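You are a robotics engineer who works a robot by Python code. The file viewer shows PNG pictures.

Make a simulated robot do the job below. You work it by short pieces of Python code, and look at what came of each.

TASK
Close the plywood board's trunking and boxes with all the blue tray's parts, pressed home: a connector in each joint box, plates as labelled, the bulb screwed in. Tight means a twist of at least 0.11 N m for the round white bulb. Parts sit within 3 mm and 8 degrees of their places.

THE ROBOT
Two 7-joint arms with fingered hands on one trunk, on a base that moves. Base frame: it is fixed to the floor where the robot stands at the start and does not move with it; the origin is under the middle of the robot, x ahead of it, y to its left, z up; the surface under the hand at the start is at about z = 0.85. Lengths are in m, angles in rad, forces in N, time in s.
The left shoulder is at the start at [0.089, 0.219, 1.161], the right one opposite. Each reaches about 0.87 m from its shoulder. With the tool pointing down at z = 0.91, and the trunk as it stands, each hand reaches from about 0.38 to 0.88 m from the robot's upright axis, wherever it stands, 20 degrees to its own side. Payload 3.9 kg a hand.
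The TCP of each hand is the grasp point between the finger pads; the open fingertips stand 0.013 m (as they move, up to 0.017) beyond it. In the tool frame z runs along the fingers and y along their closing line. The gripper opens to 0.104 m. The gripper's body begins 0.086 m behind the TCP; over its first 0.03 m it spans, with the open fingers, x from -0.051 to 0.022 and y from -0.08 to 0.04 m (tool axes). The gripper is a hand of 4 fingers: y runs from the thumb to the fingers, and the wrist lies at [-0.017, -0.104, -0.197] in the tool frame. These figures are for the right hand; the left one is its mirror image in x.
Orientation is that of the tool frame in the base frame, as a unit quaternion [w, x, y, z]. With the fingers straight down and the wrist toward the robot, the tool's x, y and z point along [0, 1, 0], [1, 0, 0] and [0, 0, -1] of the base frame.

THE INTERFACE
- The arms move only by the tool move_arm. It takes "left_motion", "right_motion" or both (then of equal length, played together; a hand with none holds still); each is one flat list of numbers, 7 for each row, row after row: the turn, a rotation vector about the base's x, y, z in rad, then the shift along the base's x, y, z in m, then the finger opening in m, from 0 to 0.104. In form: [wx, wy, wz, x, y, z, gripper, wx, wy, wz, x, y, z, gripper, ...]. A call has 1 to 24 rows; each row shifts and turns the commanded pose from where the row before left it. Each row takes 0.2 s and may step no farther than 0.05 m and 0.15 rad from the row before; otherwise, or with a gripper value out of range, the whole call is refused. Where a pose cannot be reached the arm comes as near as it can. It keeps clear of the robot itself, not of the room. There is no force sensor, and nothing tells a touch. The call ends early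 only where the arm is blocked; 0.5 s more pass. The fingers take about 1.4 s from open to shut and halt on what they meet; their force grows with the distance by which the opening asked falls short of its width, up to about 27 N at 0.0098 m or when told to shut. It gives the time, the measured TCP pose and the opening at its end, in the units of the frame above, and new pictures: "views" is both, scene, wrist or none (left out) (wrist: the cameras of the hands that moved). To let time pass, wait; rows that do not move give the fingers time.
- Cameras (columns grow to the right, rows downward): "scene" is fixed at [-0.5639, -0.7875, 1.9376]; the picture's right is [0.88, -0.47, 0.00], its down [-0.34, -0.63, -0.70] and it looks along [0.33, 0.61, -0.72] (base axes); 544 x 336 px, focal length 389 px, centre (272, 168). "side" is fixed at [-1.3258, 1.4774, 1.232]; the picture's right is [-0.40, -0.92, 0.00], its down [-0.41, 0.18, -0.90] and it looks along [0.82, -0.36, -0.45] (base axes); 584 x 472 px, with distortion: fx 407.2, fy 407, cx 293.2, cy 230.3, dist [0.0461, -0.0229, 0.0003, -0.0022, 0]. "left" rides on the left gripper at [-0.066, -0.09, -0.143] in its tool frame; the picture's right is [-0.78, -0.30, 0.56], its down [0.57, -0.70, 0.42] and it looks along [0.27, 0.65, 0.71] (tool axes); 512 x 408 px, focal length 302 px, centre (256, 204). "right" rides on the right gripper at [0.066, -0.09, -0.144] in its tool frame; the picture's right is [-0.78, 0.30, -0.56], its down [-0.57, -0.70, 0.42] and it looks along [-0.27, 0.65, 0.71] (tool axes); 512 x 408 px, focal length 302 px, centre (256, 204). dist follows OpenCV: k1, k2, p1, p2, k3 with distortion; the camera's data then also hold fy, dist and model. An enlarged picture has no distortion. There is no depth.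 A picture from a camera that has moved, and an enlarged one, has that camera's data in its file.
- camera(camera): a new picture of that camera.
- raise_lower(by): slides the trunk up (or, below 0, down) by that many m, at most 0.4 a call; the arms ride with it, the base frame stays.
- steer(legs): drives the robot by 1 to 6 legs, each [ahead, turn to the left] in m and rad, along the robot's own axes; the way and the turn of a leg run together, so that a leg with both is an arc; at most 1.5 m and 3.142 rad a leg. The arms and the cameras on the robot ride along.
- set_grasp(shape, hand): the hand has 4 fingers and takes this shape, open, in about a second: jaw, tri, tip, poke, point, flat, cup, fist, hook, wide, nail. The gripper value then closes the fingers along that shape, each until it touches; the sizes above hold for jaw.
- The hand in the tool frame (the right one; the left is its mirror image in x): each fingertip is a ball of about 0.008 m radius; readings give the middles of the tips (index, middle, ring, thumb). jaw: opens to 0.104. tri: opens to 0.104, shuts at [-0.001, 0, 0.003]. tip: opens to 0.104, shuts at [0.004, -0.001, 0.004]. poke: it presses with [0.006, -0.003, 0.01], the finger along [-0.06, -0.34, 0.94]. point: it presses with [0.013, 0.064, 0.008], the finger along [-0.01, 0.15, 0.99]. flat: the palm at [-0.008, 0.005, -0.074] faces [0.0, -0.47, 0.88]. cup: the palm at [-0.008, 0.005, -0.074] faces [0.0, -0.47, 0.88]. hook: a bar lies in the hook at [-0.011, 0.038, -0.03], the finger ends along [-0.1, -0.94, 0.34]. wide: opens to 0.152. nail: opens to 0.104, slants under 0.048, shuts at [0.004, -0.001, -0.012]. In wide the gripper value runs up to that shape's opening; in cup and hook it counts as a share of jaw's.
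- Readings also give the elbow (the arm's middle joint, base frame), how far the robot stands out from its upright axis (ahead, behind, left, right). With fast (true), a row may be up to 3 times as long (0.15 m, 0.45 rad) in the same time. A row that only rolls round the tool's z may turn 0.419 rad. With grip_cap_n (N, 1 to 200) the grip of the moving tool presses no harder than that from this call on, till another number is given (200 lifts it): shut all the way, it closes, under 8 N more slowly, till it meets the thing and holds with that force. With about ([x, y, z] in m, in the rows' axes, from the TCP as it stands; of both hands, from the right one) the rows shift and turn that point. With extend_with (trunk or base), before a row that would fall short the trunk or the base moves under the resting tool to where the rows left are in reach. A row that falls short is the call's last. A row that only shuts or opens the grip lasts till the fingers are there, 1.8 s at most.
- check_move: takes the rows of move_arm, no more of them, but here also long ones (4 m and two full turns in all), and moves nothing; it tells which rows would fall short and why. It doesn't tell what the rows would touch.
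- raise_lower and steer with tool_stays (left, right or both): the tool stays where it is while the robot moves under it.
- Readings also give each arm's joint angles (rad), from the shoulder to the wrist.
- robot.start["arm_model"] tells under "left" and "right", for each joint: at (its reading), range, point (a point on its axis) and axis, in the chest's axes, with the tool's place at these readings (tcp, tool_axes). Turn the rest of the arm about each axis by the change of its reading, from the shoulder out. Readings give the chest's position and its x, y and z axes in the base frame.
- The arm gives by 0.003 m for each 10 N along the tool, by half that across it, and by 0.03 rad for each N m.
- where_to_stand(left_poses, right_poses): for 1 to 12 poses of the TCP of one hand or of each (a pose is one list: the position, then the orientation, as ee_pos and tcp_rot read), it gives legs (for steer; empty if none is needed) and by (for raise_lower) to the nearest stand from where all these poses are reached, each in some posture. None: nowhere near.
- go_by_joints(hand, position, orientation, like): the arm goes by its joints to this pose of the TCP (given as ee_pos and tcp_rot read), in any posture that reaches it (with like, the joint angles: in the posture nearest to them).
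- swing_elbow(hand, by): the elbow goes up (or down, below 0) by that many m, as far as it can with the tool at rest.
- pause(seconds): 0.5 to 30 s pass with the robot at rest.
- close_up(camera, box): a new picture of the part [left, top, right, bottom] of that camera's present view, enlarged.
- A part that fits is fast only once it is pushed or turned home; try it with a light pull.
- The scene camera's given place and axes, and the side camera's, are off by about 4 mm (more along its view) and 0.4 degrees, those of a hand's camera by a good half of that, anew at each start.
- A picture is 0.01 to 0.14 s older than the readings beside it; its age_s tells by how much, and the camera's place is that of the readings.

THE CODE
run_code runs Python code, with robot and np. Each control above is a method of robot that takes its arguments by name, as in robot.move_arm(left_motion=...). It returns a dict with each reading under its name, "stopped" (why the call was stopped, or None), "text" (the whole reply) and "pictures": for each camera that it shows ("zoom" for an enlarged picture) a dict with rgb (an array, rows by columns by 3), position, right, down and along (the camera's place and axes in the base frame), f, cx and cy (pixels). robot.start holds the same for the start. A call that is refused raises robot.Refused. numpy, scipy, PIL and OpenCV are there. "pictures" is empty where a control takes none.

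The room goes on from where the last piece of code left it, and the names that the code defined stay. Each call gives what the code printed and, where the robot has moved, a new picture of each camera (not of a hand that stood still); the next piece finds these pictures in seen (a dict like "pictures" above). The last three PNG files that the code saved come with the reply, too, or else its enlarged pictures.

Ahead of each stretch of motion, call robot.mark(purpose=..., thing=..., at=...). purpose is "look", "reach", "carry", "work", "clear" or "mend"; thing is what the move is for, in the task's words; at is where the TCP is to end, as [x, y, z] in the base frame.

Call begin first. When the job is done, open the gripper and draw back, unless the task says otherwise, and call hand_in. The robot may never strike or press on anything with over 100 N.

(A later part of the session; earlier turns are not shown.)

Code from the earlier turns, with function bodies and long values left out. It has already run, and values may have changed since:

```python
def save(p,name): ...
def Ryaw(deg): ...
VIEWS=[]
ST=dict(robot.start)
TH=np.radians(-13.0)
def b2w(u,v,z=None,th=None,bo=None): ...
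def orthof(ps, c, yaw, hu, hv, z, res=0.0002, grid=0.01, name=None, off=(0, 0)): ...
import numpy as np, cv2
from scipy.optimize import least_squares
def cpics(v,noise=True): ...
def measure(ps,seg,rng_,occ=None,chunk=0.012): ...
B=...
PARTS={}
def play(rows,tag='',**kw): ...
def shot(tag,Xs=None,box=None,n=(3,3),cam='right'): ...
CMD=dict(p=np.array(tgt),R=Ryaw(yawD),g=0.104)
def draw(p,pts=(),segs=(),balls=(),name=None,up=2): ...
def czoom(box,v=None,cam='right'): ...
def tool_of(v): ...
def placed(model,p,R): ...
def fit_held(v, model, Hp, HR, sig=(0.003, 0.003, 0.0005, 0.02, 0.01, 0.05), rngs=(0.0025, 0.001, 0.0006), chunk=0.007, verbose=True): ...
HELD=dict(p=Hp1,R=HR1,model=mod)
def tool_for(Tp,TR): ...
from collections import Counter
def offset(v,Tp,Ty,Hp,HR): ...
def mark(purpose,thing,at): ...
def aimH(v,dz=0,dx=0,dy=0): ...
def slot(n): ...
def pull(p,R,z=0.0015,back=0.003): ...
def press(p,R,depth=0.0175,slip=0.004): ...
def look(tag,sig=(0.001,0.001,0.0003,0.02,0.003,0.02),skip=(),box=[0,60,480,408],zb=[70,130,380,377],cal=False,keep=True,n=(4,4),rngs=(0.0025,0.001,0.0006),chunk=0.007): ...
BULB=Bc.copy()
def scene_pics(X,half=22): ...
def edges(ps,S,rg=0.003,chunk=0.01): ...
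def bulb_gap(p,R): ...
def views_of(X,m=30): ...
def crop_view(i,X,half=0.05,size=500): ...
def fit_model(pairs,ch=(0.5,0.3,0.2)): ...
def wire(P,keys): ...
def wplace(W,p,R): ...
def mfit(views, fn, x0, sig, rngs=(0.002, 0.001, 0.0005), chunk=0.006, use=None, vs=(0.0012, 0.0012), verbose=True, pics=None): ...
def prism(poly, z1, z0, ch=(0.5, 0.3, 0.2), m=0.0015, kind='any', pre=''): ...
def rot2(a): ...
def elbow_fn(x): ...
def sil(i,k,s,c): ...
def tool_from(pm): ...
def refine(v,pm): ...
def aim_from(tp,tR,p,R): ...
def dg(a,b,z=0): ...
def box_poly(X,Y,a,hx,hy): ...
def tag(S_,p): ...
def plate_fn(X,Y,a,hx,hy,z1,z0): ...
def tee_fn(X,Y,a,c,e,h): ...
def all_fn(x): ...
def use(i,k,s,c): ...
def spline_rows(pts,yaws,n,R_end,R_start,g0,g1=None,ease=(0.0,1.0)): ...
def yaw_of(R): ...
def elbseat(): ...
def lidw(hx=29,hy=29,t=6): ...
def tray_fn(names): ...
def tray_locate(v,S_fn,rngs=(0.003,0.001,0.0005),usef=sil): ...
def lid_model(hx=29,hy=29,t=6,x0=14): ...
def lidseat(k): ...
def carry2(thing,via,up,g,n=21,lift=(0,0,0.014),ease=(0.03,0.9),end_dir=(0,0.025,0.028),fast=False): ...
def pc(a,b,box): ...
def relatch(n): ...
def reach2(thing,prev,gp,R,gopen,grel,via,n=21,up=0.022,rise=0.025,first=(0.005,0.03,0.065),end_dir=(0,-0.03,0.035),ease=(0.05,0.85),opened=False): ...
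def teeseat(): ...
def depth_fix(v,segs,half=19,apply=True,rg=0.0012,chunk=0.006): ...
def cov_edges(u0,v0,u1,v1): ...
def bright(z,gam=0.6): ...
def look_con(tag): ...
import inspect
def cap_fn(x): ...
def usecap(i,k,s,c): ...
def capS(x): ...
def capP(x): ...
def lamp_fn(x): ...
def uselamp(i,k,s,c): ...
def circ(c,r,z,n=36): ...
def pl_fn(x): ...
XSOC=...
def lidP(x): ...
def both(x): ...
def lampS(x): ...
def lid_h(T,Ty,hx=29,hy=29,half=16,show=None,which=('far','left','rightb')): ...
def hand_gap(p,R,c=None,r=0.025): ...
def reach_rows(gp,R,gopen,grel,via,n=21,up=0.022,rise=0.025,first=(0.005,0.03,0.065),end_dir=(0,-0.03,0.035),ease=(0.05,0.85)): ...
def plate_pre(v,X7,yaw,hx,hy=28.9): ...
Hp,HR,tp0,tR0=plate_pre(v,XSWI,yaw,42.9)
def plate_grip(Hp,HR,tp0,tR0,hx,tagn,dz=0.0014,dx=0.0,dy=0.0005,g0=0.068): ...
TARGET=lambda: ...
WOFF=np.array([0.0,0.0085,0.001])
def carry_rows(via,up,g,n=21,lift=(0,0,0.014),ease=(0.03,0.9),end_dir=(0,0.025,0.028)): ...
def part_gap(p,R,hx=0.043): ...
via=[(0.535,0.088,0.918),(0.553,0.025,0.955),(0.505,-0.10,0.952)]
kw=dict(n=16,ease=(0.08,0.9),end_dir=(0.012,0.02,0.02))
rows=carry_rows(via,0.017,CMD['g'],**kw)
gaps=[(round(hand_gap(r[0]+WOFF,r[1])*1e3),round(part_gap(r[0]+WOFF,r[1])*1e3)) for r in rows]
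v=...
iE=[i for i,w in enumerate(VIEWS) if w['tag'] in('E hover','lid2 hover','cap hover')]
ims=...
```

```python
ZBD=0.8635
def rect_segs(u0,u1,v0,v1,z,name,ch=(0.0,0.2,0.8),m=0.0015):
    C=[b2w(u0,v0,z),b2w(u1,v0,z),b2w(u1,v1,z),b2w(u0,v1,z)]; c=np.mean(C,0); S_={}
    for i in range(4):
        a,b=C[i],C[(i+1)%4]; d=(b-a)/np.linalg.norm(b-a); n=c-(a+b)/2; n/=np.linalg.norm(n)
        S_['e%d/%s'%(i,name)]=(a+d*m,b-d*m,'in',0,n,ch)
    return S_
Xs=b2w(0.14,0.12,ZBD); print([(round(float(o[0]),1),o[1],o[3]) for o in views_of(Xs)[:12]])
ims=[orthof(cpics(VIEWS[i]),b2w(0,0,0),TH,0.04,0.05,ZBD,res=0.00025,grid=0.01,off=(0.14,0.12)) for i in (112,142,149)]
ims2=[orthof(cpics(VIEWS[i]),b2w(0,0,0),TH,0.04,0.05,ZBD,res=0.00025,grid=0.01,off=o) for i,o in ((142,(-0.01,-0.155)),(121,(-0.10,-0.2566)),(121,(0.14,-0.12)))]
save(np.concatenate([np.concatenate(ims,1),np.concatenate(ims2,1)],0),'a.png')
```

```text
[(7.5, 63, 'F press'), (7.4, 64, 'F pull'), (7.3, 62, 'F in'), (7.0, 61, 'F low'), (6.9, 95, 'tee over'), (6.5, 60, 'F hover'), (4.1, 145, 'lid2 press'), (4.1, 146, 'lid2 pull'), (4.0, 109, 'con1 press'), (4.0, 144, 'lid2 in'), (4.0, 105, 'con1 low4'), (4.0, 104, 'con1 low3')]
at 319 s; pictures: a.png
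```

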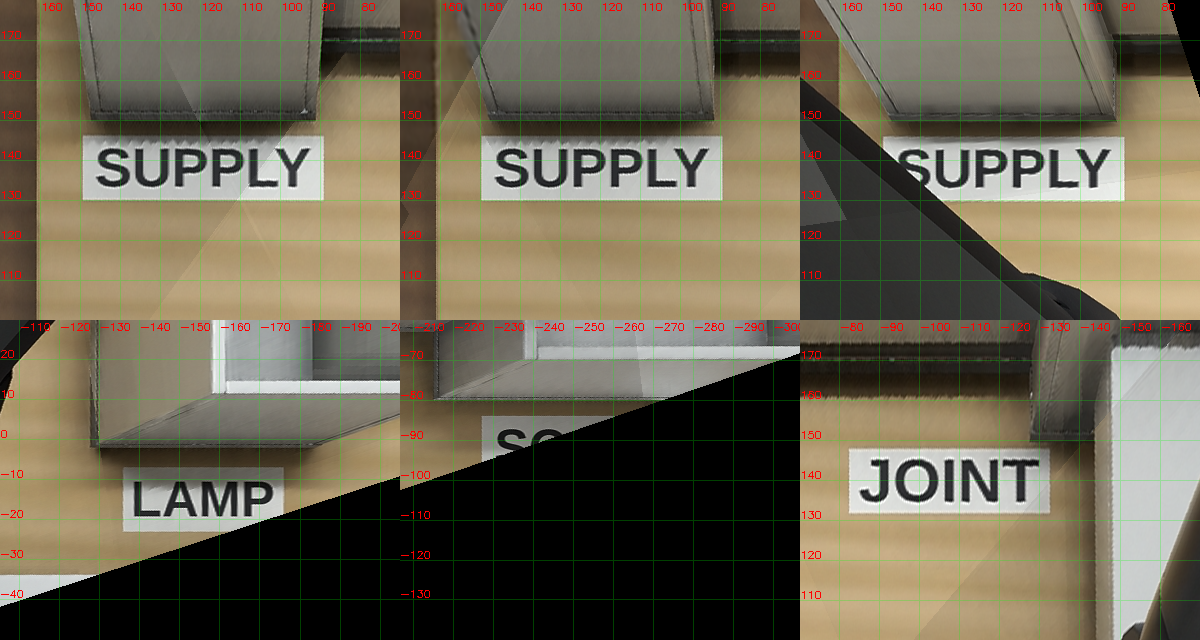

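```python
LAB0={'sw':(-0.0539,0.0975,0.030),'j1':(-0.041,0.008,0.025),'sup':(0.138,0.1195,0.030),'lamp':(-0.015,-0.1516,0.020),'j2':(0.1398,-0.1073,0.025),'so':(-0.092,-0.2555,0.030)}
names=list(LAB0)
def lab_fn(x):
    S_={}
    for i,k in enumerate(names):
        u,v_=x[2*i],x[2*i+1]; h=LAB0[k][2]+x[-2]; S_.update(rect_segs(u-0.008-x[-3],u+0.008+x[-3],v_-h,v_+h,x[-1],k))
    return S_
x0=[a for k in names for a in LAB0[k][:2]]+[0,0,ZBD]
iv=[112,114,142,144,130,134,121,124,60,62]
XLAB,pm,O=mfit([VIEWS[i] for i in iv],lab_fn,x0,[0.002]*12+[0.0003,0.0003,0.001],rngs=(0.0015,0.0006),chunk=0.008,vs=(0.0003,0.0004))
print(Counter(o[1].split('/')[1] for o in O))
LM=lab_fn(XLAB)
def cover_segs(n):
    Tp,Ty,_=slot(n); L=PARTS[n]['L']/2-0.004
    return {'c%d/%s'%(i,n):s for i,s in enumerate(placed(fit_model([((-L*1e3,13.85,0),(L*1e3,13.85,0),(0,-1,0),'in',0,0),((-L*1e3,-13.85,0),(L*1e3,-13.85,0),(0,1,0),'in',0,0)],ch=(0.1,0.2,0.7)),Tp,Ryaw(Ty)))}
def setd(v,pm0):
    def f(d):
        v['d']=d; q=cpics(v)[0]
        return np.r_[q['position']-pm0['position'],q['right']-pm0['right'],q['down']-pm0['down']]
    s=least_squares(f,np.zeros(6),x_scale=1e-3,diff_step=None); v['d']=s.x
def locate2(v,extra={},hide=()):
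    v['d']=np.zeros(6); S_={k:s for k,s in dict(LM,**extra).items() if k.split('/')[1] not in hide}
    _,pm_,O_=mfit([v],lambda x:S_,[0],[1],rngs=(0.0025,0.001,0.0005),chunk=0.008,vs=(0.0012,0.0012),verbose=False)
    setd(v,pm_[0][0]); print('located',dict(Counter(o[1].split('/')[1] for o in O_)),np.round(v['d']*1e3,1))
locate2(v,cover_segs('E'))
offset(v,*TARGET()[:2],HELD['p'],HELD['R'])
Tq,Tyq=TARGET()
draw(czoom([60,170,440,408],v),segs=list(LM.values())+list(cover_segs('E').values())+wplace(wire({'a':(42,28,0),'b':(42,-28,0),'c':(-42,-28,0),'A':(42,28,26.1),'B':(42,-28,26.1),'C':(-42,-28,26.1)},['ab','bc','bB','AB','BC']),b2w(0,B['vSw'],B['zb']),Ryaw(Tyq)),name='a.png')
```

```text
fit [-5.4080e+01  9.7420e+01 -4.1090e+01  8.1000e+00  1.3734e+02  1.1937e+02
 -1.5100e+01 -1.5094e+02  1.3904e+02 -1.0729e+02 -9.2190e+01 -2.5550e+02
  2.0000e-02  6.0000e-02  8.6400e+02] sd [0.11 0.11 0.11 0.11 0.22 0.12 0.13 0.27 0.29 0.2  0.14 2.   0.01 0.03
 0.19] n 353 med 0.08
 view shifts [[-0.0, 0.1, 0.1], [0.0, 0.1, -0.0], [0.0, 0.0, -0.0], [-0.0, 0.0, 0.1], [0.1, 0.1, -0.0], [0.1, 0.1, -0.0], [-0.1, 0.0, 0.1], [-0.1, 0.0, 0.1], [0.1, -0.3, -0.1], [-0.0, -0.2, -0.1]]
Counter({'j1': 115, 'sup': 107, 'sw': 72, 'j2': 30, 'lamp': 24, 'so': 5})
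located {'sw': 18, 'j1': 7, 'sup': 12, 'E': 5} [-1.4 -0.5  0.3 -0.7  0.6  0.4]
part - seat (x along, y across, up) mm [ 1.7  -1.99 17.39] turn deg [ 0.06  1.42 -0.84]  tool-cmd [-2.1  7.5  1.4] [  0.8   4.7 -12.5]
at 319 s; pictures: a.png
```

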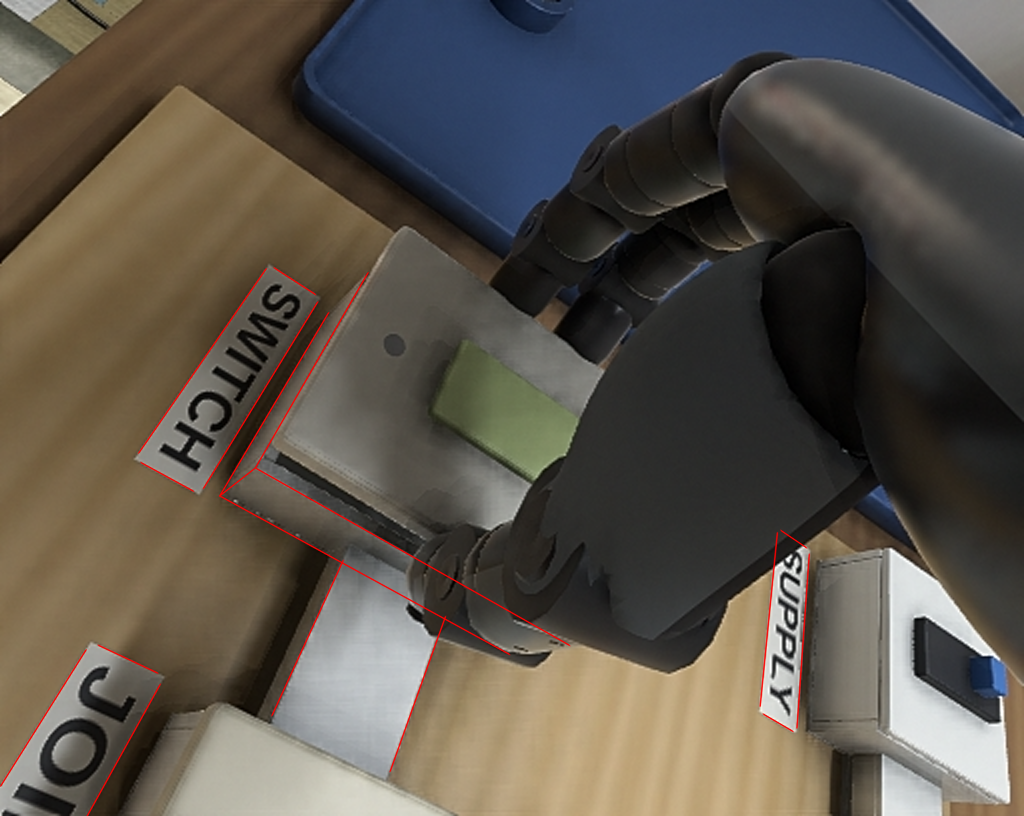

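```python
def look2(tag,extra={},hide=(),sig=(0.001,0.001,0.0002,0.02,0.01,0.02),zb=[110,160,350,350],box=[0,60,480,408],rngs=(0.0025,0.001,0.0006),keep=True):
    v=shot(tag,box=box,n=(4,4)); locate2(v,extra,hide)
    Hp,HR=fit_held(v,HELD['model'],HELD['p'],HELD['R'],sig=sig,rngs=rngs,chunk=0.005)
    if keep: HELD.update(p=Hp,R=HR)
    offset(v,*TARGET()[:2],Hp,HR); tp,tR=tool_of(v)
    draw(czoom(zb,v),segs=placed(HELD['model'],tp+tR@Hp,tR@HR),name='a.png'); return v
def scene_held(v,W,half=20,name='b.png'):
    tp,tR=tool_of(v); pp=tp+tR@HELD['p']; RR=tR@HELD['R']; sp=scene_pics(pp,half)[0]; draw(sp,segs=wplace(W,pp,RR),name=name)
p,R=aimH(v); g=CMD['g']
play([(p+[0,0,0.0135],R,g),(p+[0,0,0.009],R,g)],'low')
v=look2('switch low',cover_segs('E')); scene_held(v,lidw(42.9,28.9))
```

```text
low t=319.4 tcp [ 442.7 -193.4  906.7] err mm [0.1 7.6 1.8] mrad [ -2.   2. -13.] gap 50.4 cz 1.341 q [ 0.02  1.61 -0.75  2.18  1.61 -0.39 -0.74] 
located {'sw': 18, 'j1': 7, 'sup': 16, 'E': 6} [-1.5  0.1 -0.7 -0.2  0.4 -0.1]
held: pos [-0.46 -1.36  0.83] rot deg [-0.15  1.25  0.06] n [ 4 10  5  4] med 0.01 sd [0.  0.1 0.2 3.4 3.7 2. ]
part - seat (x along, y across, up) mm [-0.29  1.02  9.03] turn deg [ 0.12 -0.11  0.02]  tool-cmd [-1.5  8.4  1.4] [ -1.8   2.8 -11.9]
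at 319 s; pictures: scene, right, side, a.png, b.png
```

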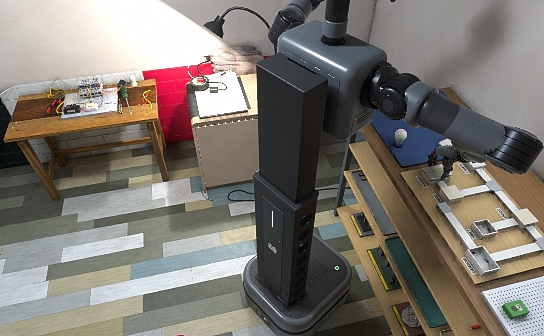

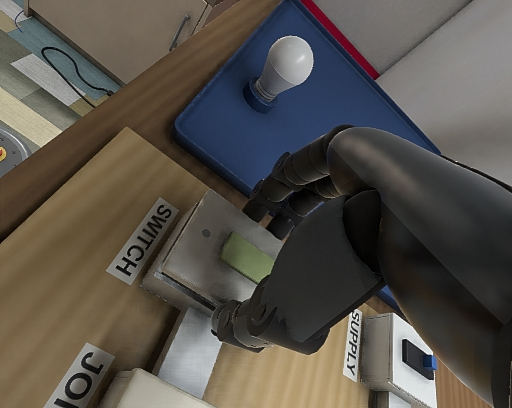

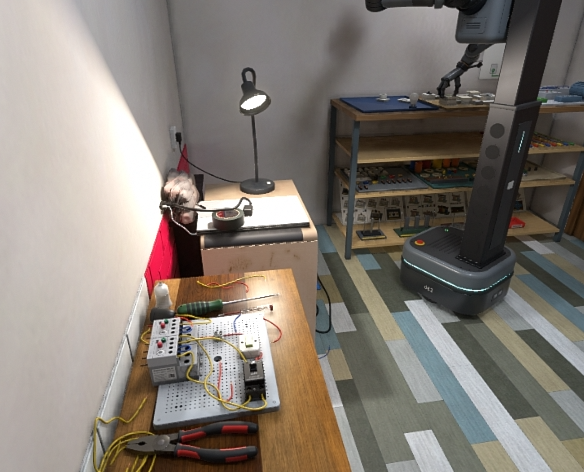

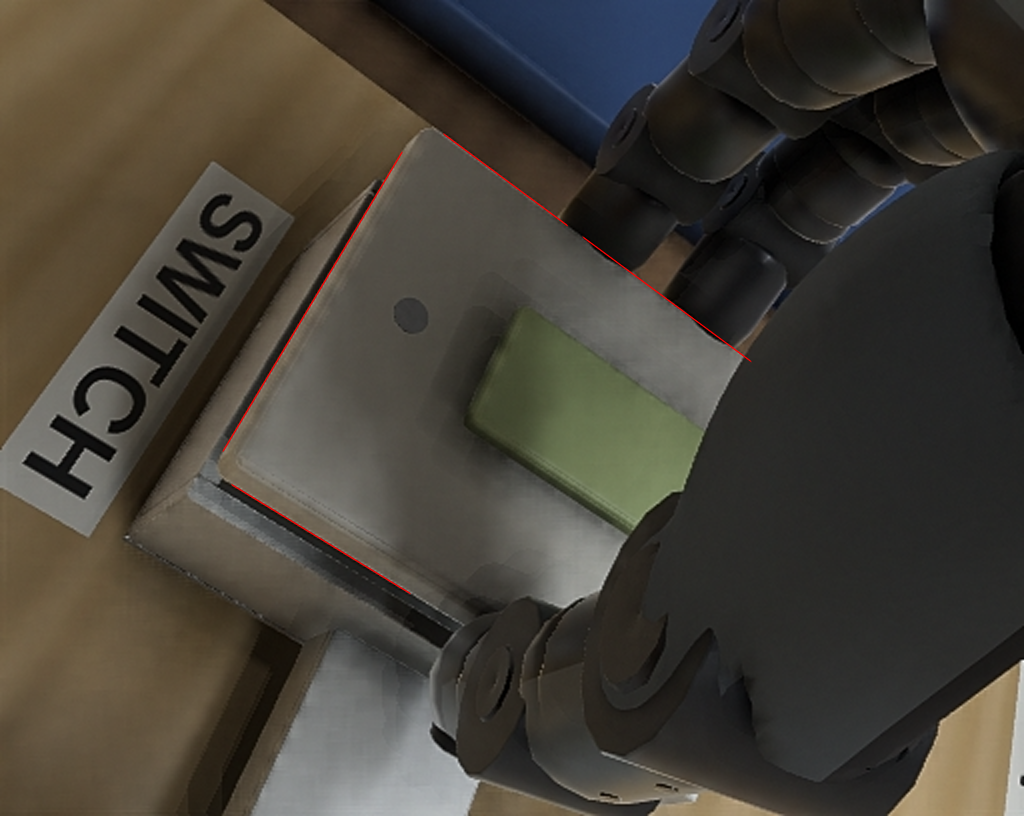

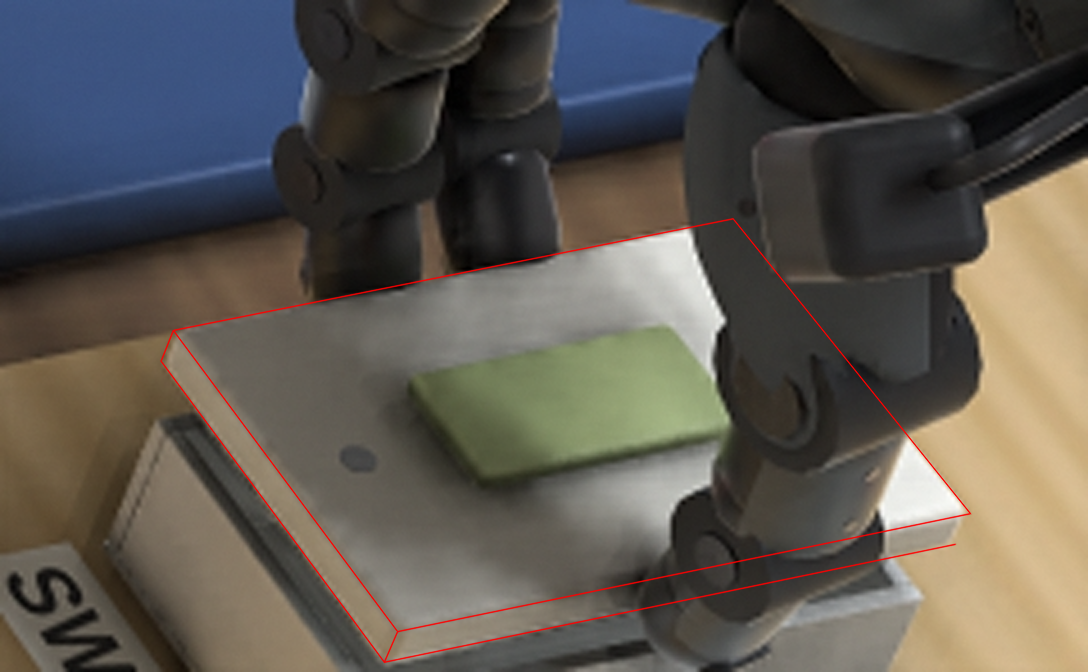

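```python
p,R=aimH(v,dy=0.0002); g=CMD['g']
play([(p+[0,0,z],R,g) for z in (0.008,0.0068,0.005,0.003)],'in')
v=look2('switch in',cover_segs('E'),sig=(0.001,0.001,0.0004,0.03,0.03,0.02)); print(ST['right_fingertips']); scene_held(v,lidw(42.9,28.9))
```

```text
in t=320.5 tcp [ 441.5 -195.1  901.3] err mm [-0.6  6.6  2.5] mrad [ -5.   1. -13.] gap 50.4 cz 1.341 q [ 0.02  1.59 -0.76  2.17  1.6  -0.39 -0.74] 
located {'sw': 18, 'j1': 7, 'sup': 15, 'E': 6} [ 0.1 -1.4  0.   0.   0.8 -0.1]
held: pos [-0.53 -1.41  0.84] rot deg [0.05 1.45 0.07] n [ 5 10  5  6] med 0.03 sd [0.1 0.2 0.4 5.5 4.2 2.3]
part - seat (x along, y across, up) mm [-0.07 -0.26  3.39] turn deg [ 0.31  0.06 -0.01]  tool-cmd [-1.6  8.   1.8] [ -4.3   1.1 -11.9]
[[0.0105, 0.0324, 0.0039], [-0.0107, 0.0333, 0.0037], [-0.0301, -0.0049, -0.0646], [0.0001, -0.0364, 0.003]]
at 321 s; pictures: scene, right, side, a.png, b.png
```

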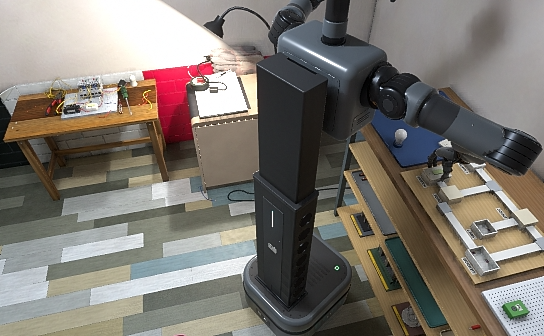

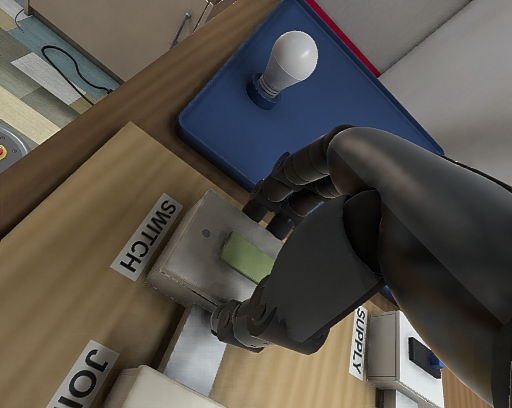

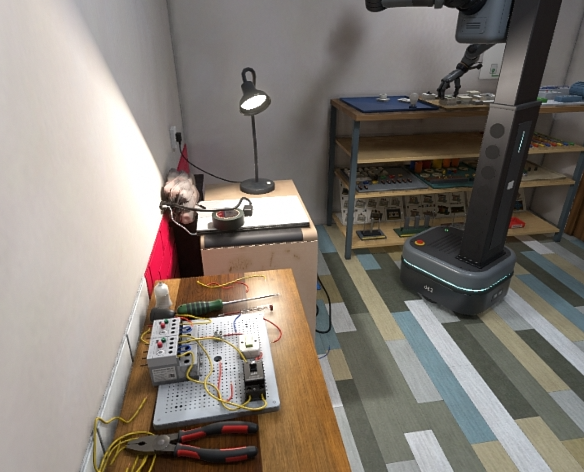

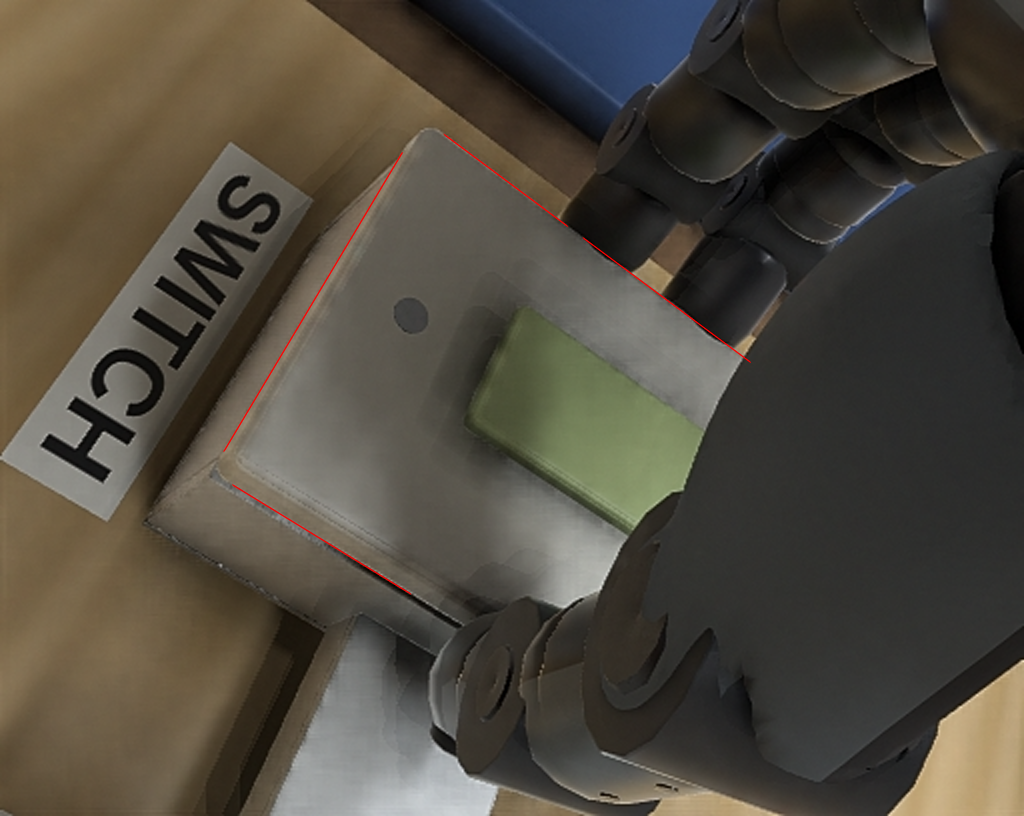

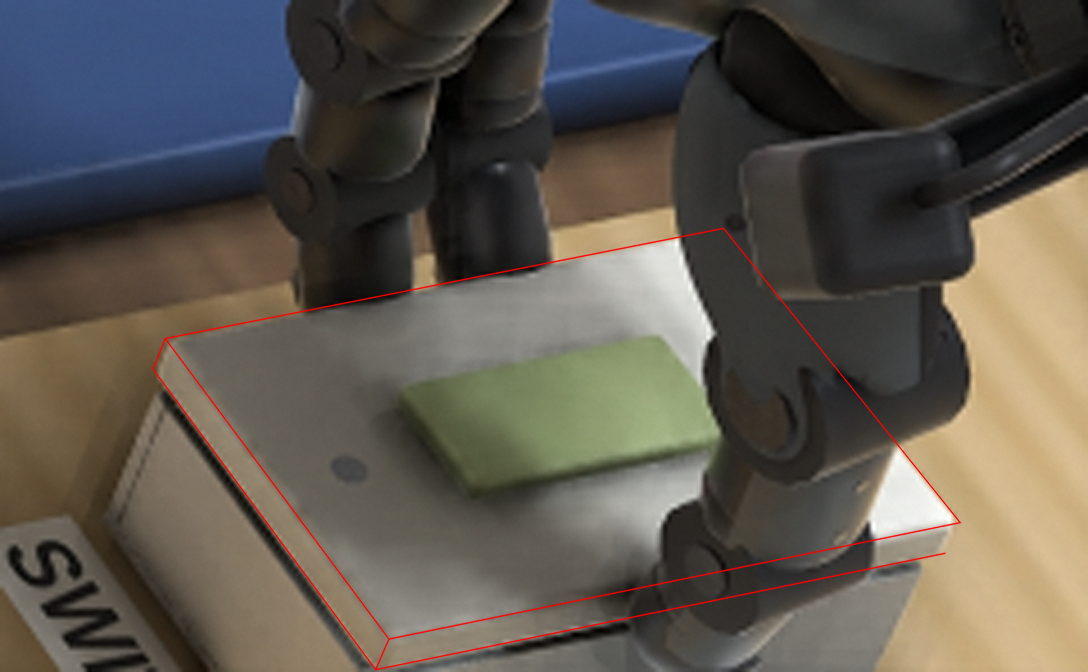

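```python
def plate_h(T,Ty,hx,hy=28.9,half=20,show=None):
    TR=Ryaw(Ty); ps=scene_pics(T,half); c=ps[0]['position']; out={}
    E={'+y':((-hx+3,hy-.1),(hx-3,hy-.1),(0,-1,0)),'-y':((-hx+3,-hy+.1),(hx-3,-hy+.1),(0,1,0)),'+x':((hx-.1,-hy+3),(hx-.1,hy-3),(-1,0,0)),'-x':((-hx+.1,-hy+3),(-hx+.1,hy-3),(1,0,0))}
    for k,(a,b,n) in E.items():
        facing=(c-T)@(TR@np.array(n,float))<0; z=5.75 if facing else 0.35
        s=placed(fit_model([(a+(z,),b+(z,),n,'any',0,0)],ch=(0.1,0.3,0.6)),T,TR)[0]; m=np.cross(s[1]-s[0],s[0]-c); m/=np.linalg.norm(m)
        o=measure(ps,s,0.0025,None,0.008); out[k+('b' if facing else 't')]=[round(float(q[1]*(m@s[4])/m[2]*1e3),1) for q in o]
    print(out)
    if show: draw(ps[0],segs=wplace(lidw(hx,hy),T,TR),name=show)
    return ps[0]
p,R=aimH(v,dy=-0.0001); mark('work','switch plate',p); press(p,R,depth=0.0175,slip=0.003)
Tq,Tyq=TARGET(); spP=plate_h(Tq,Tyq,42.9,show='b.png')
v=shot('switch press',box=[0,60,480,408],n=(4,4)); locate2(v,cover_segs('E')); tp,tR=tool_of(v); print('tool-cmd',np.round((tp-CMD['p'])*1e3,1),'tool-seat',np.round((tp-Tq)*1e3,1)); print(ST['right_fingertips'])
```

```text
press t=321.7 tcp [ 440.9 -192.9  893.1] err mm [-1.2  8.7 15.2] mrad [-11.  -7. -11.] gap 50.7 cz 1.341 q [ 0.06  1.56 -0.81  2.14  1.58 -0.38 -0.75] 
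{'+yt': [0.8, 0.4, 0.7, 0.7, 1.8, 0.7, 1.0, 1.1], '-yb': [-0.1, -2.9, -1.4, -0.3, -0.1, -0.5], '+xb': [-0.3, -0.4, 0.7, 0.7, 0.6, 0.7], '-xt': [1.1]}
located {'sw': 18, 'j1': 7, 'sup': 16, 'E': 6} [-1.3 -0.8  0.7 -0.3  0.4  0.7]
tool-cmd [-1.   9.3 14. ] tool-seat [ 0.4  2.7 -4.4]
[[0.0102, 0.0321, 0.0047], [-0.0108, 0.0327, 0.003], [-0.0301, -0.0049, -0.0646], [0.0005, -0.037, 0.0023]]
at 322 s; pictures: scene, right, left, side, b.png
```

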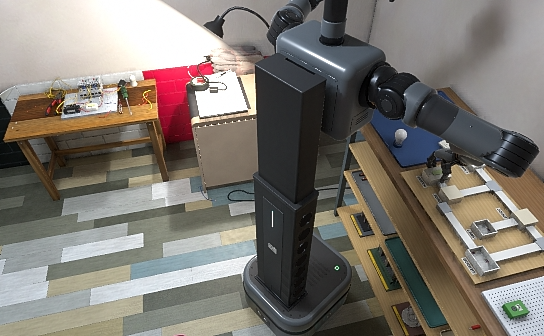

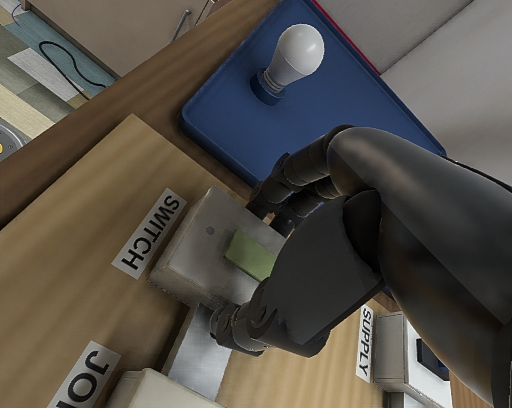

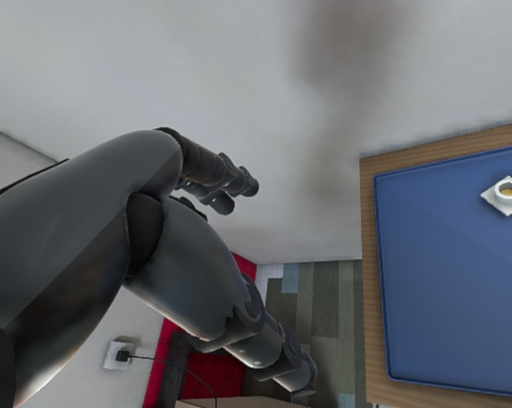

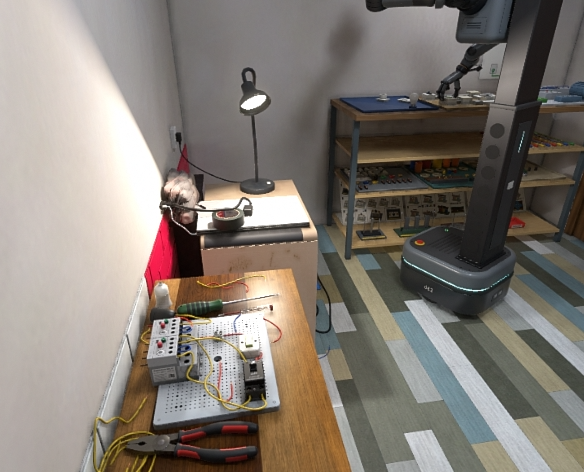

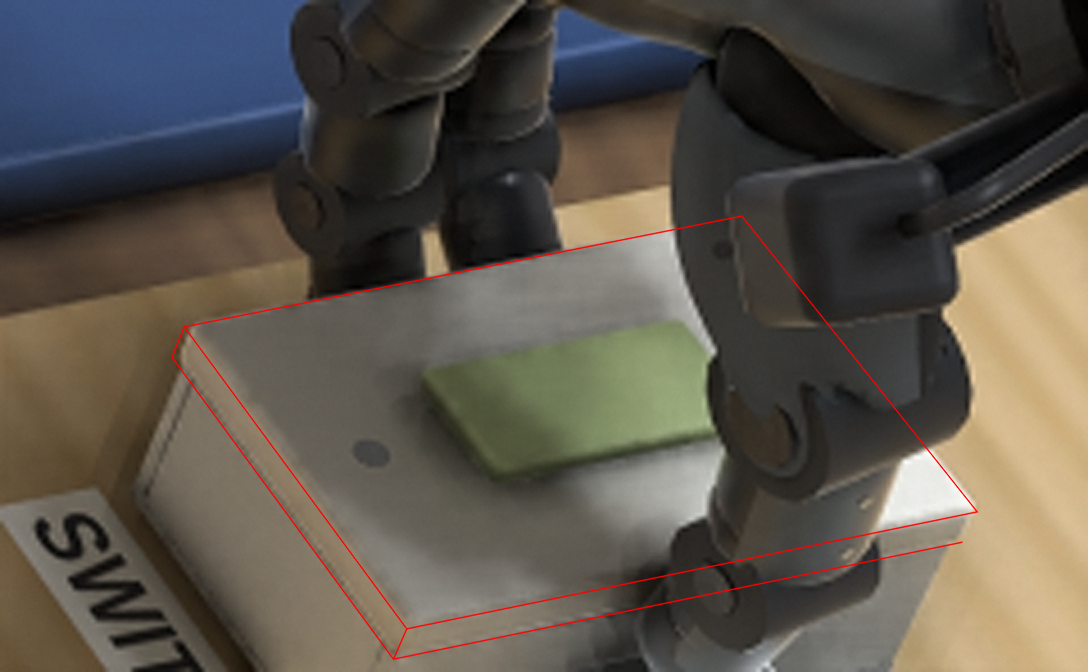

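```python
pull(p,R,-0.0003)
spQ=plate_h(Tq,Tyq,42.9,show='b.png')
v=shot('switch pull',box=[0,60,480,408],n=(4,4)); locate2(v,cover_segs('E')); tp,tR=tool_of(v); print('tool-cmd',np.round((tp-CMD['p'])*1e3,1),'tool-seat',np.round((tp-Tq)*1e3,1)); print(ST['right_fingertips'])
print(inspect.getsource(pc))
print(pc(spP['rgb'],spQ['rgb'],[160,150,300,250]))
```

```text
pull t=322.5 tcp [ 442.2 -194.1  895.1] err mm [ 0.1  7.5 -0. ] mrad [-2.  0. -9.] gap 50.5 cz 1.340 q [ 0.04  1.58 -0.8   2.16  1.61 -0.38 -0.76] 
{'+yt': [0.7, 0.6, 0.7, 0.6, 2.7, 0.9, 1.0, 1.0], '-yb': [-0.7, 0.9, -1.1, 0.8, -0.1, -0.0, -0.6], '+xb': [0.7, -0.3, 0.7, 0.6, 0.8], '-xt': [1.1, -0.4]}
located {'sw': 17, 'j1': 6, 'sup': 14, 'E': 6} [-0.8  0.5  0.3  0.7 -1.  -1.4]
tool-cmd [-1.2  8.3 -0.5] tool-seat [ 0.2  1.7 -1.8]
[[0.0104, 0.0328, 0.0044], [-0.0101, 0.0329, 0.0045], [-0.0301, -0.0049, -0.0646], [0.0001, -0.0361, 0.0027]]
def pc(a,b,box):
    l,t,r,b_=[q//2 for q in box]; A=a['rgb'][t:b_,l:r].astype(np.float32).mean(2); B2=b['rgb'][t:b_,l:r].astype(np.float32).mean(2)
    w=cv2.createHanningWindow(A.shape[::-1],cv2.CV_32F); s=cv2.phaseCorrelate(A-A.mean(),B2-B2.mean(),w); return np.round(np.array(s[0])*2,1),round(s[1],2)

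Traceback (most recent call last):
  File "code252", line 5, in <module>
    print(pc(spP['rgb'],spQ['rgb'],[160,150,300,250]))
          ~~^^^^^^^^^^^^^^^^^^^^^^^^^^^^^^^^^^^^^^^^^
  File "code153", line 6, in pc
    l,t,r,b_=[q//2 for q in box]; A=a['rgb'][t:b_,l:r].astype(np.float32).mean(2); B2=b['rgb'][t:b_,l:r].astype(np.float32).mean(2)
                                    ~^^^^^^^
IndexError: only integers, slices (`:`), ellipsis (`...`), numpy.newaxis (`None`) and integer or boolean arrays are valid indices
at 322 s; pictures: scene, left, side, b.png
```

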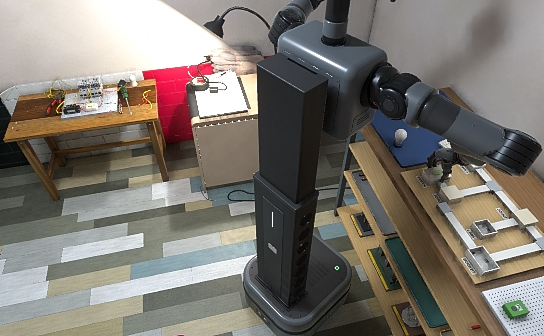

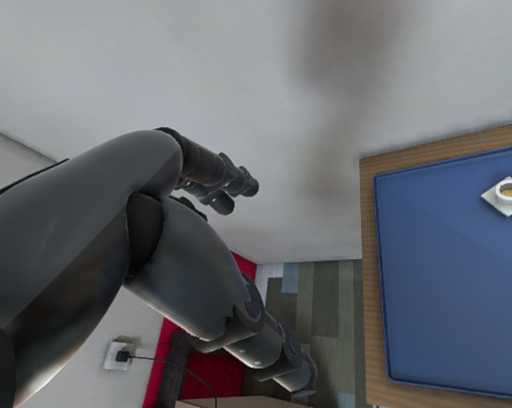

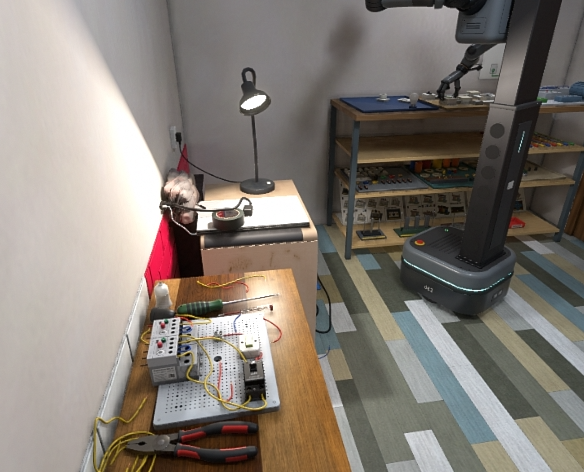

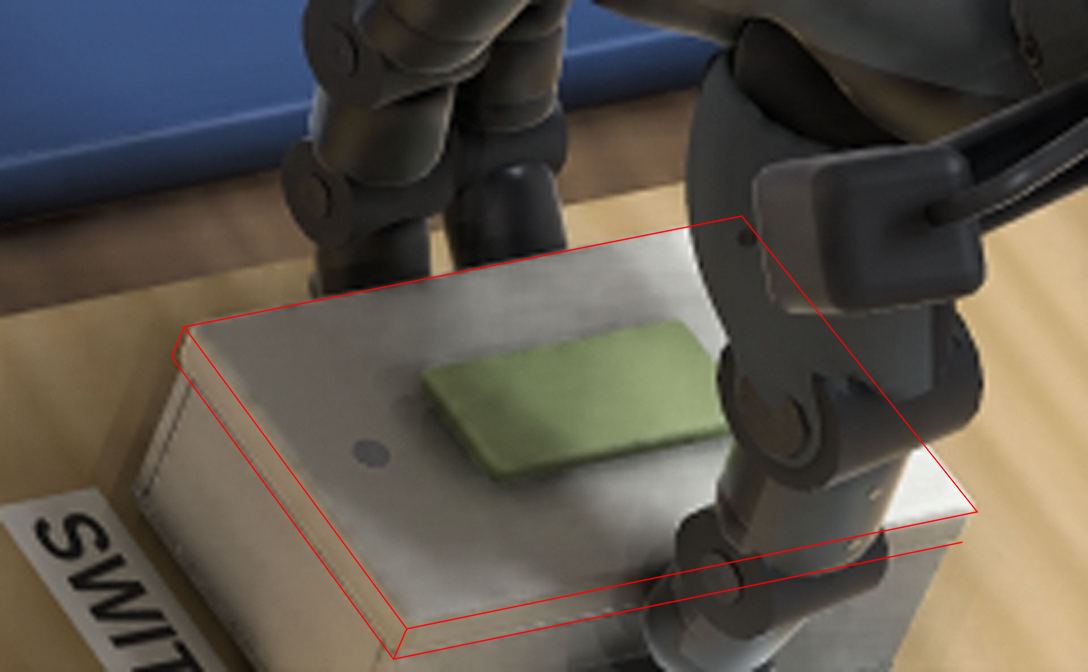

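```python
yaw=np.degrees(XSOC[2])+90; R0=Ryaw(yaw)
gp=np.r_[XSOC[:2],B['zf']+0.0127+0.0012]+R0[:,0]*0.0005
WOFF=np.array([-0.0005,0.0085,0.0015])
kw=dict(n=12,up=0.022,rise=0.02,first=(0.014,0.008,0.022),end_dir=(-0.022,-0.010,0.024),ease=(0.08,0.85))
reach2('socket plate','switch plate',gp,R0,0.068,0.066,[(0.54,-0.135,0.944)],**kw)
v=shot('socket pre',box=[0,60,440,408],n=(4,4)); vs_pre=v
Hp,HR,tp0,tR0=plate_pre(v,XSOC,yaw,42.9)
_=plate_h(Tq,Tyq,42.9,show='b.png')
```

```text
step 0.0204 turn 0.029
open t=323.9 tcp [ 441.4 -193.6  896.6] err mm [-0.7  8.   1.5] mrad [ -0.  -0. -11.] gap 65.7 cz 1.341 q [ 0.04  1.59 -0.79  2.16  1.62 -0.37 -0.76] 
pre t=327.2 tcp [643.2 -81.6 890.3] err mm [-0.6  6.5  1.7] mrad [-0.  6. -6.] gap 67.8 cz 1.343 q [ 0.7   0.83 -0.83  1.19  1.73 -1.04 -1.2 ] 
[[0.011, 0.0423, 0.0043], [-0.0102, 0.042, 0.0052], [-0.0297, -0.0075, -0.0541], [-0.0002, -0.0428, 0.0034]]
expected [-0.93  0.72 22.11]
held: pos [ 0.48  1.05 22.15] rot deg [ 0.09 -0.33 -0.37] n [ 5 10  5  7] med 0.00 sd [0.  0.1 0.2 2.  1.8 1.6]
edge offsets [np.float64(-0.0), np.float64(-0.0), np.float64(0.0), np.float64(0.0)]
{'+yt': [0.7, 0.7, 0.7, 0.7, 0.8, 0.7, 0.8], '-yb': [-0.7, 0.8, -0.4, -0.3, -0.1, -0.5, -0.6, -0.8], '+xb': [0.7, -0.3, 0.7, 0.6, 0.7, 0.7], '-xt': [1.1, 1.0, 1.1]}
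at 327 s; pictures: scene, right, side, a.png, b.png
```

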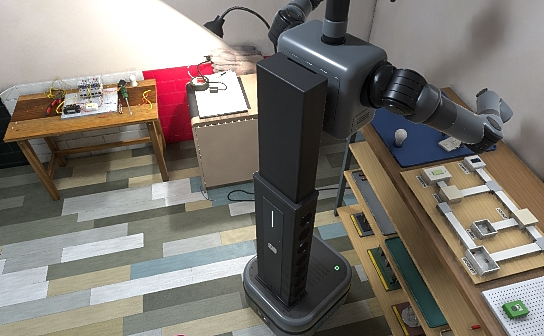

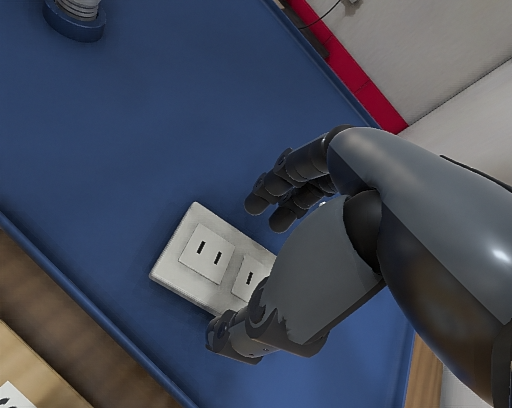

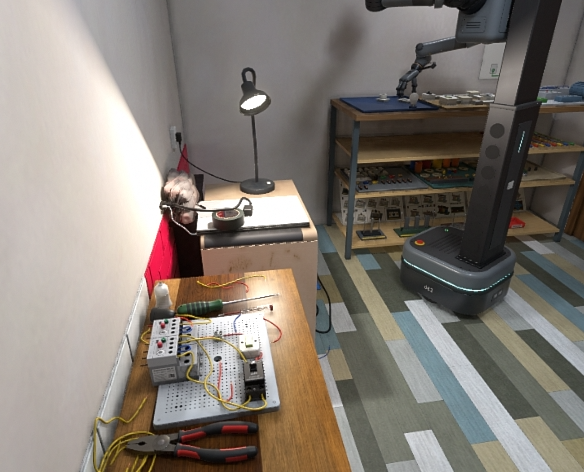

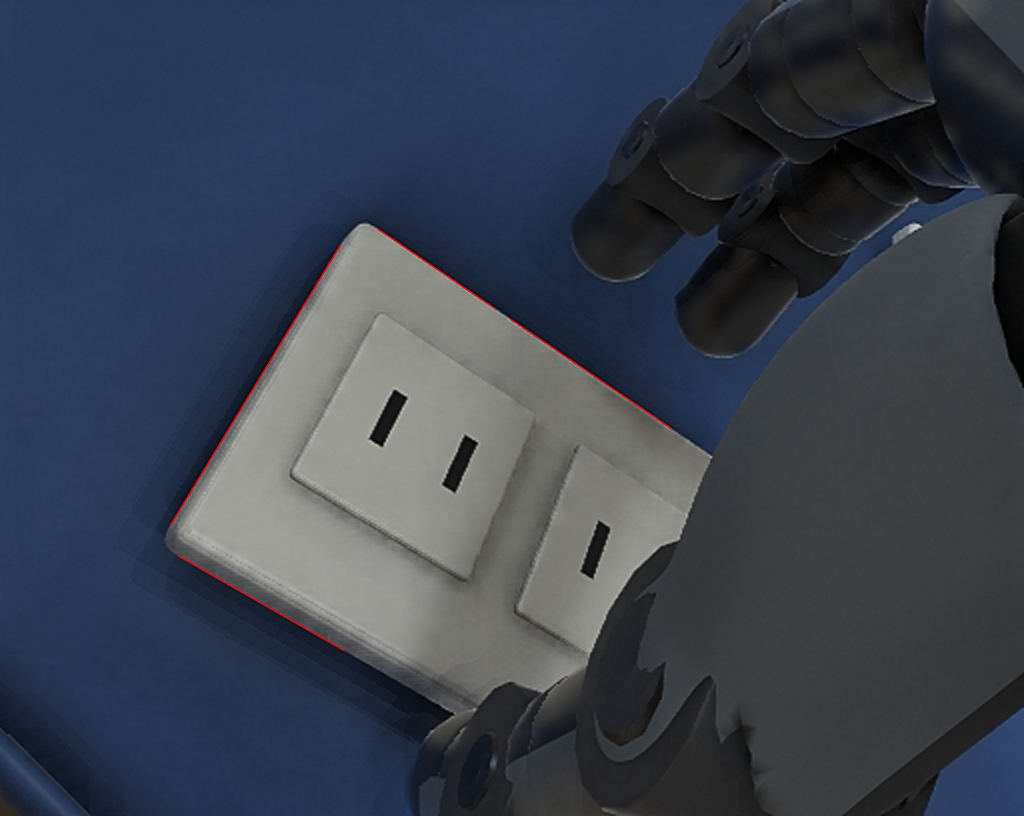

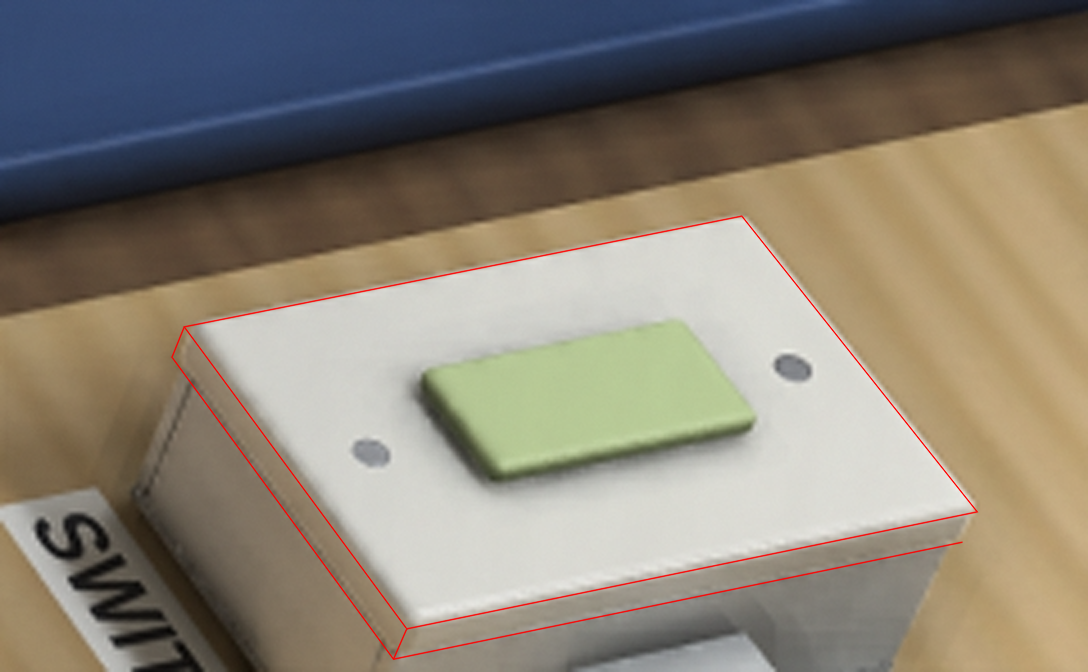

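```python
v=plate_grip(Hp,HR,tp0,tR0,42.9,'socket',dz=0.0016)
```

```text
[ -0.7   1.6 -20.5]
grip t=329.1 tcp [644.4 -80.2 871.2] err mm [1.3 6.3 3.1] mrad [-3.  2. -5.] gap 49.2 cz 1.343 q [ 0.7   0.78 -0.84  1.13  1.72 -1.03 -1.24] 
[[0.0101, 0.0349, 0.0032], [-0.0114, 0.0347, 0.0046], [-0.0297, -0.007, -0.0606], [-0.0002, -0.0338, 0.0029]]
by readings [ 0.23 -0.4   3.63]
held: pos [-0.13  0.3   2.31] rot deg [-0.28  0.05 -0.13] n [ 5 10  5  5] med 0.01 sd [0.  0.2 0.3 2.9 2.4 1.8]
at 329 s; pictures: scene, right, side, a.png
```

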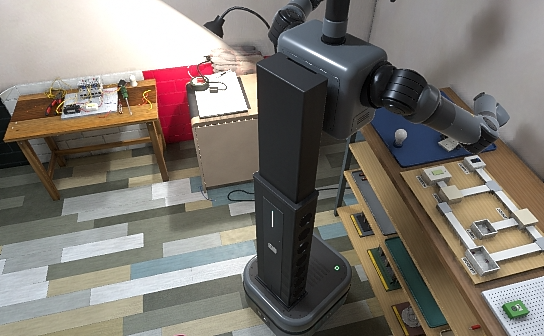

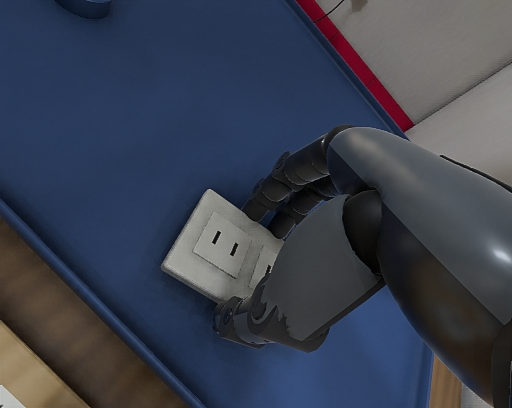

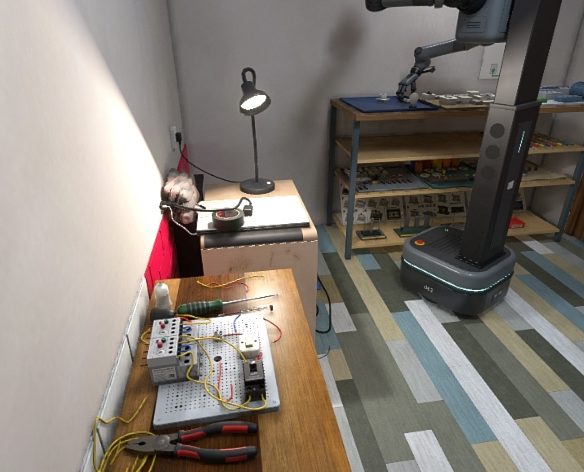

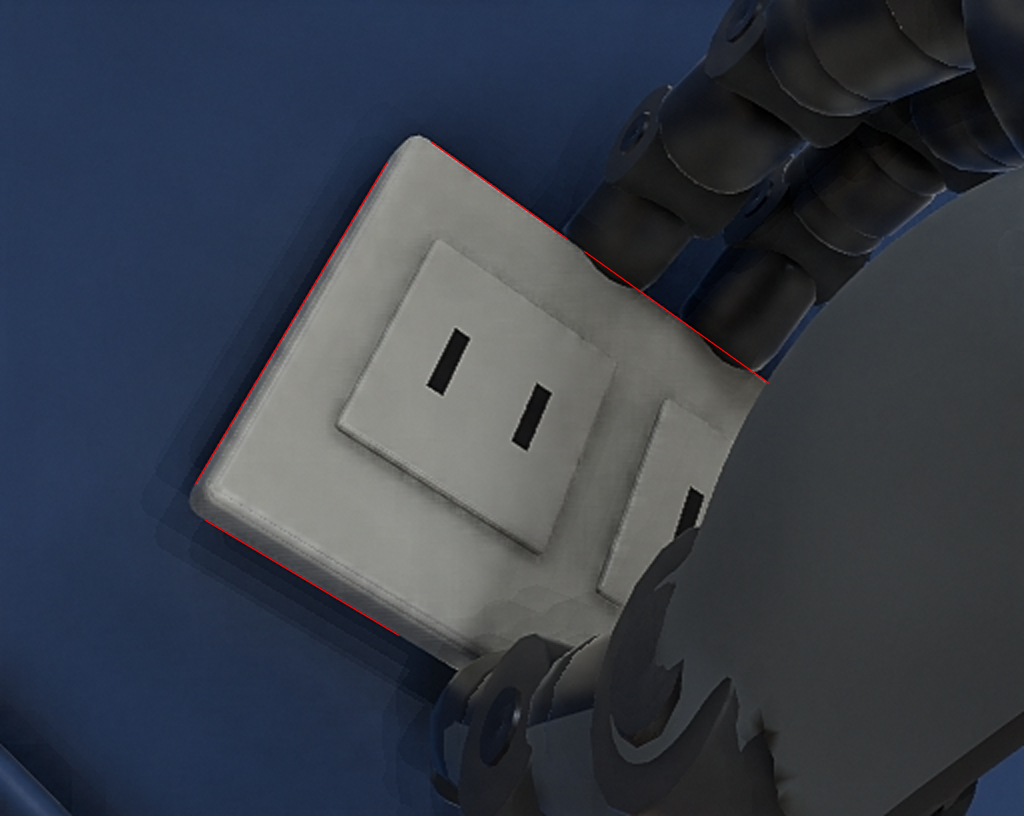

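```python
TARGET=lambda:(b2w(B['uS'],B['vC'],B['zb']+0.0068),np.degrees(TH)); print(TARGET())
WOFF=np.array([0.0,0.0078,0.0015])
HELD['p']=HELD['p']+[0,-0.0005,0]
via=[(0.632,-0.086,0.92),(0.55,-0.18,0.962),(0.42,-0.37,0.958)]; kw=dict(n=20,ease=(0.08,0.9),end_dir=(0.018,0.025,0.02))
carry2('socket plate',via,0.017,CMD['g'],**kw)
v=look('socket hover',chunk=0.005,sig=(0.001,0.001,0.0003,0.03,0.02,0.02),zb=[110,160,350,350]); scene_held(v,lidw(42.9,28.9))
```

```text
(array([ 0.30847494, -0.52738564,  0.89640575]), np.float64(-13.326330347435821))
step 0.0303 turn 0.113
hover t=334.5 tcp [ 307.7 -526.8  916.1] err mm [-1.   8.3  1.9] mrad [ 6.  3. -6.] gap 50.9 cz 1.341 q [-1.03  0.41  0.57  2.09  0.88 -0.73 -0.04] 
[[0.0101, 0.0349, 0.0032], [-0.0114, 0.0347, 0.0046], [-0.0301, -0.0051, -0.0648], [-0.0002, -0.0338, 0.0029]]
located with 48 edges, view noise [ 1.   0.7 -0.4  0.3 -1.1  0.8]
held: pos [-0.81 -0.07  2.29] rot deg [-0.6   0.47  0.12] n [ 5 10  5  2] med 0.01 sd [0.1 0.2 0.3 4.5 4.1 2.1]
part - seat (x along, y across, up) mm [ 5.600e-01 -1.000e-02  1.665e+01] turn deg [-0.25  0.73 -0.47]  tool-cmd [0.2 9.  1.1] [ 5.7 -0.1 -3.7]
at 335 s; pictures: scene, right, side, a.png, b.png
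```

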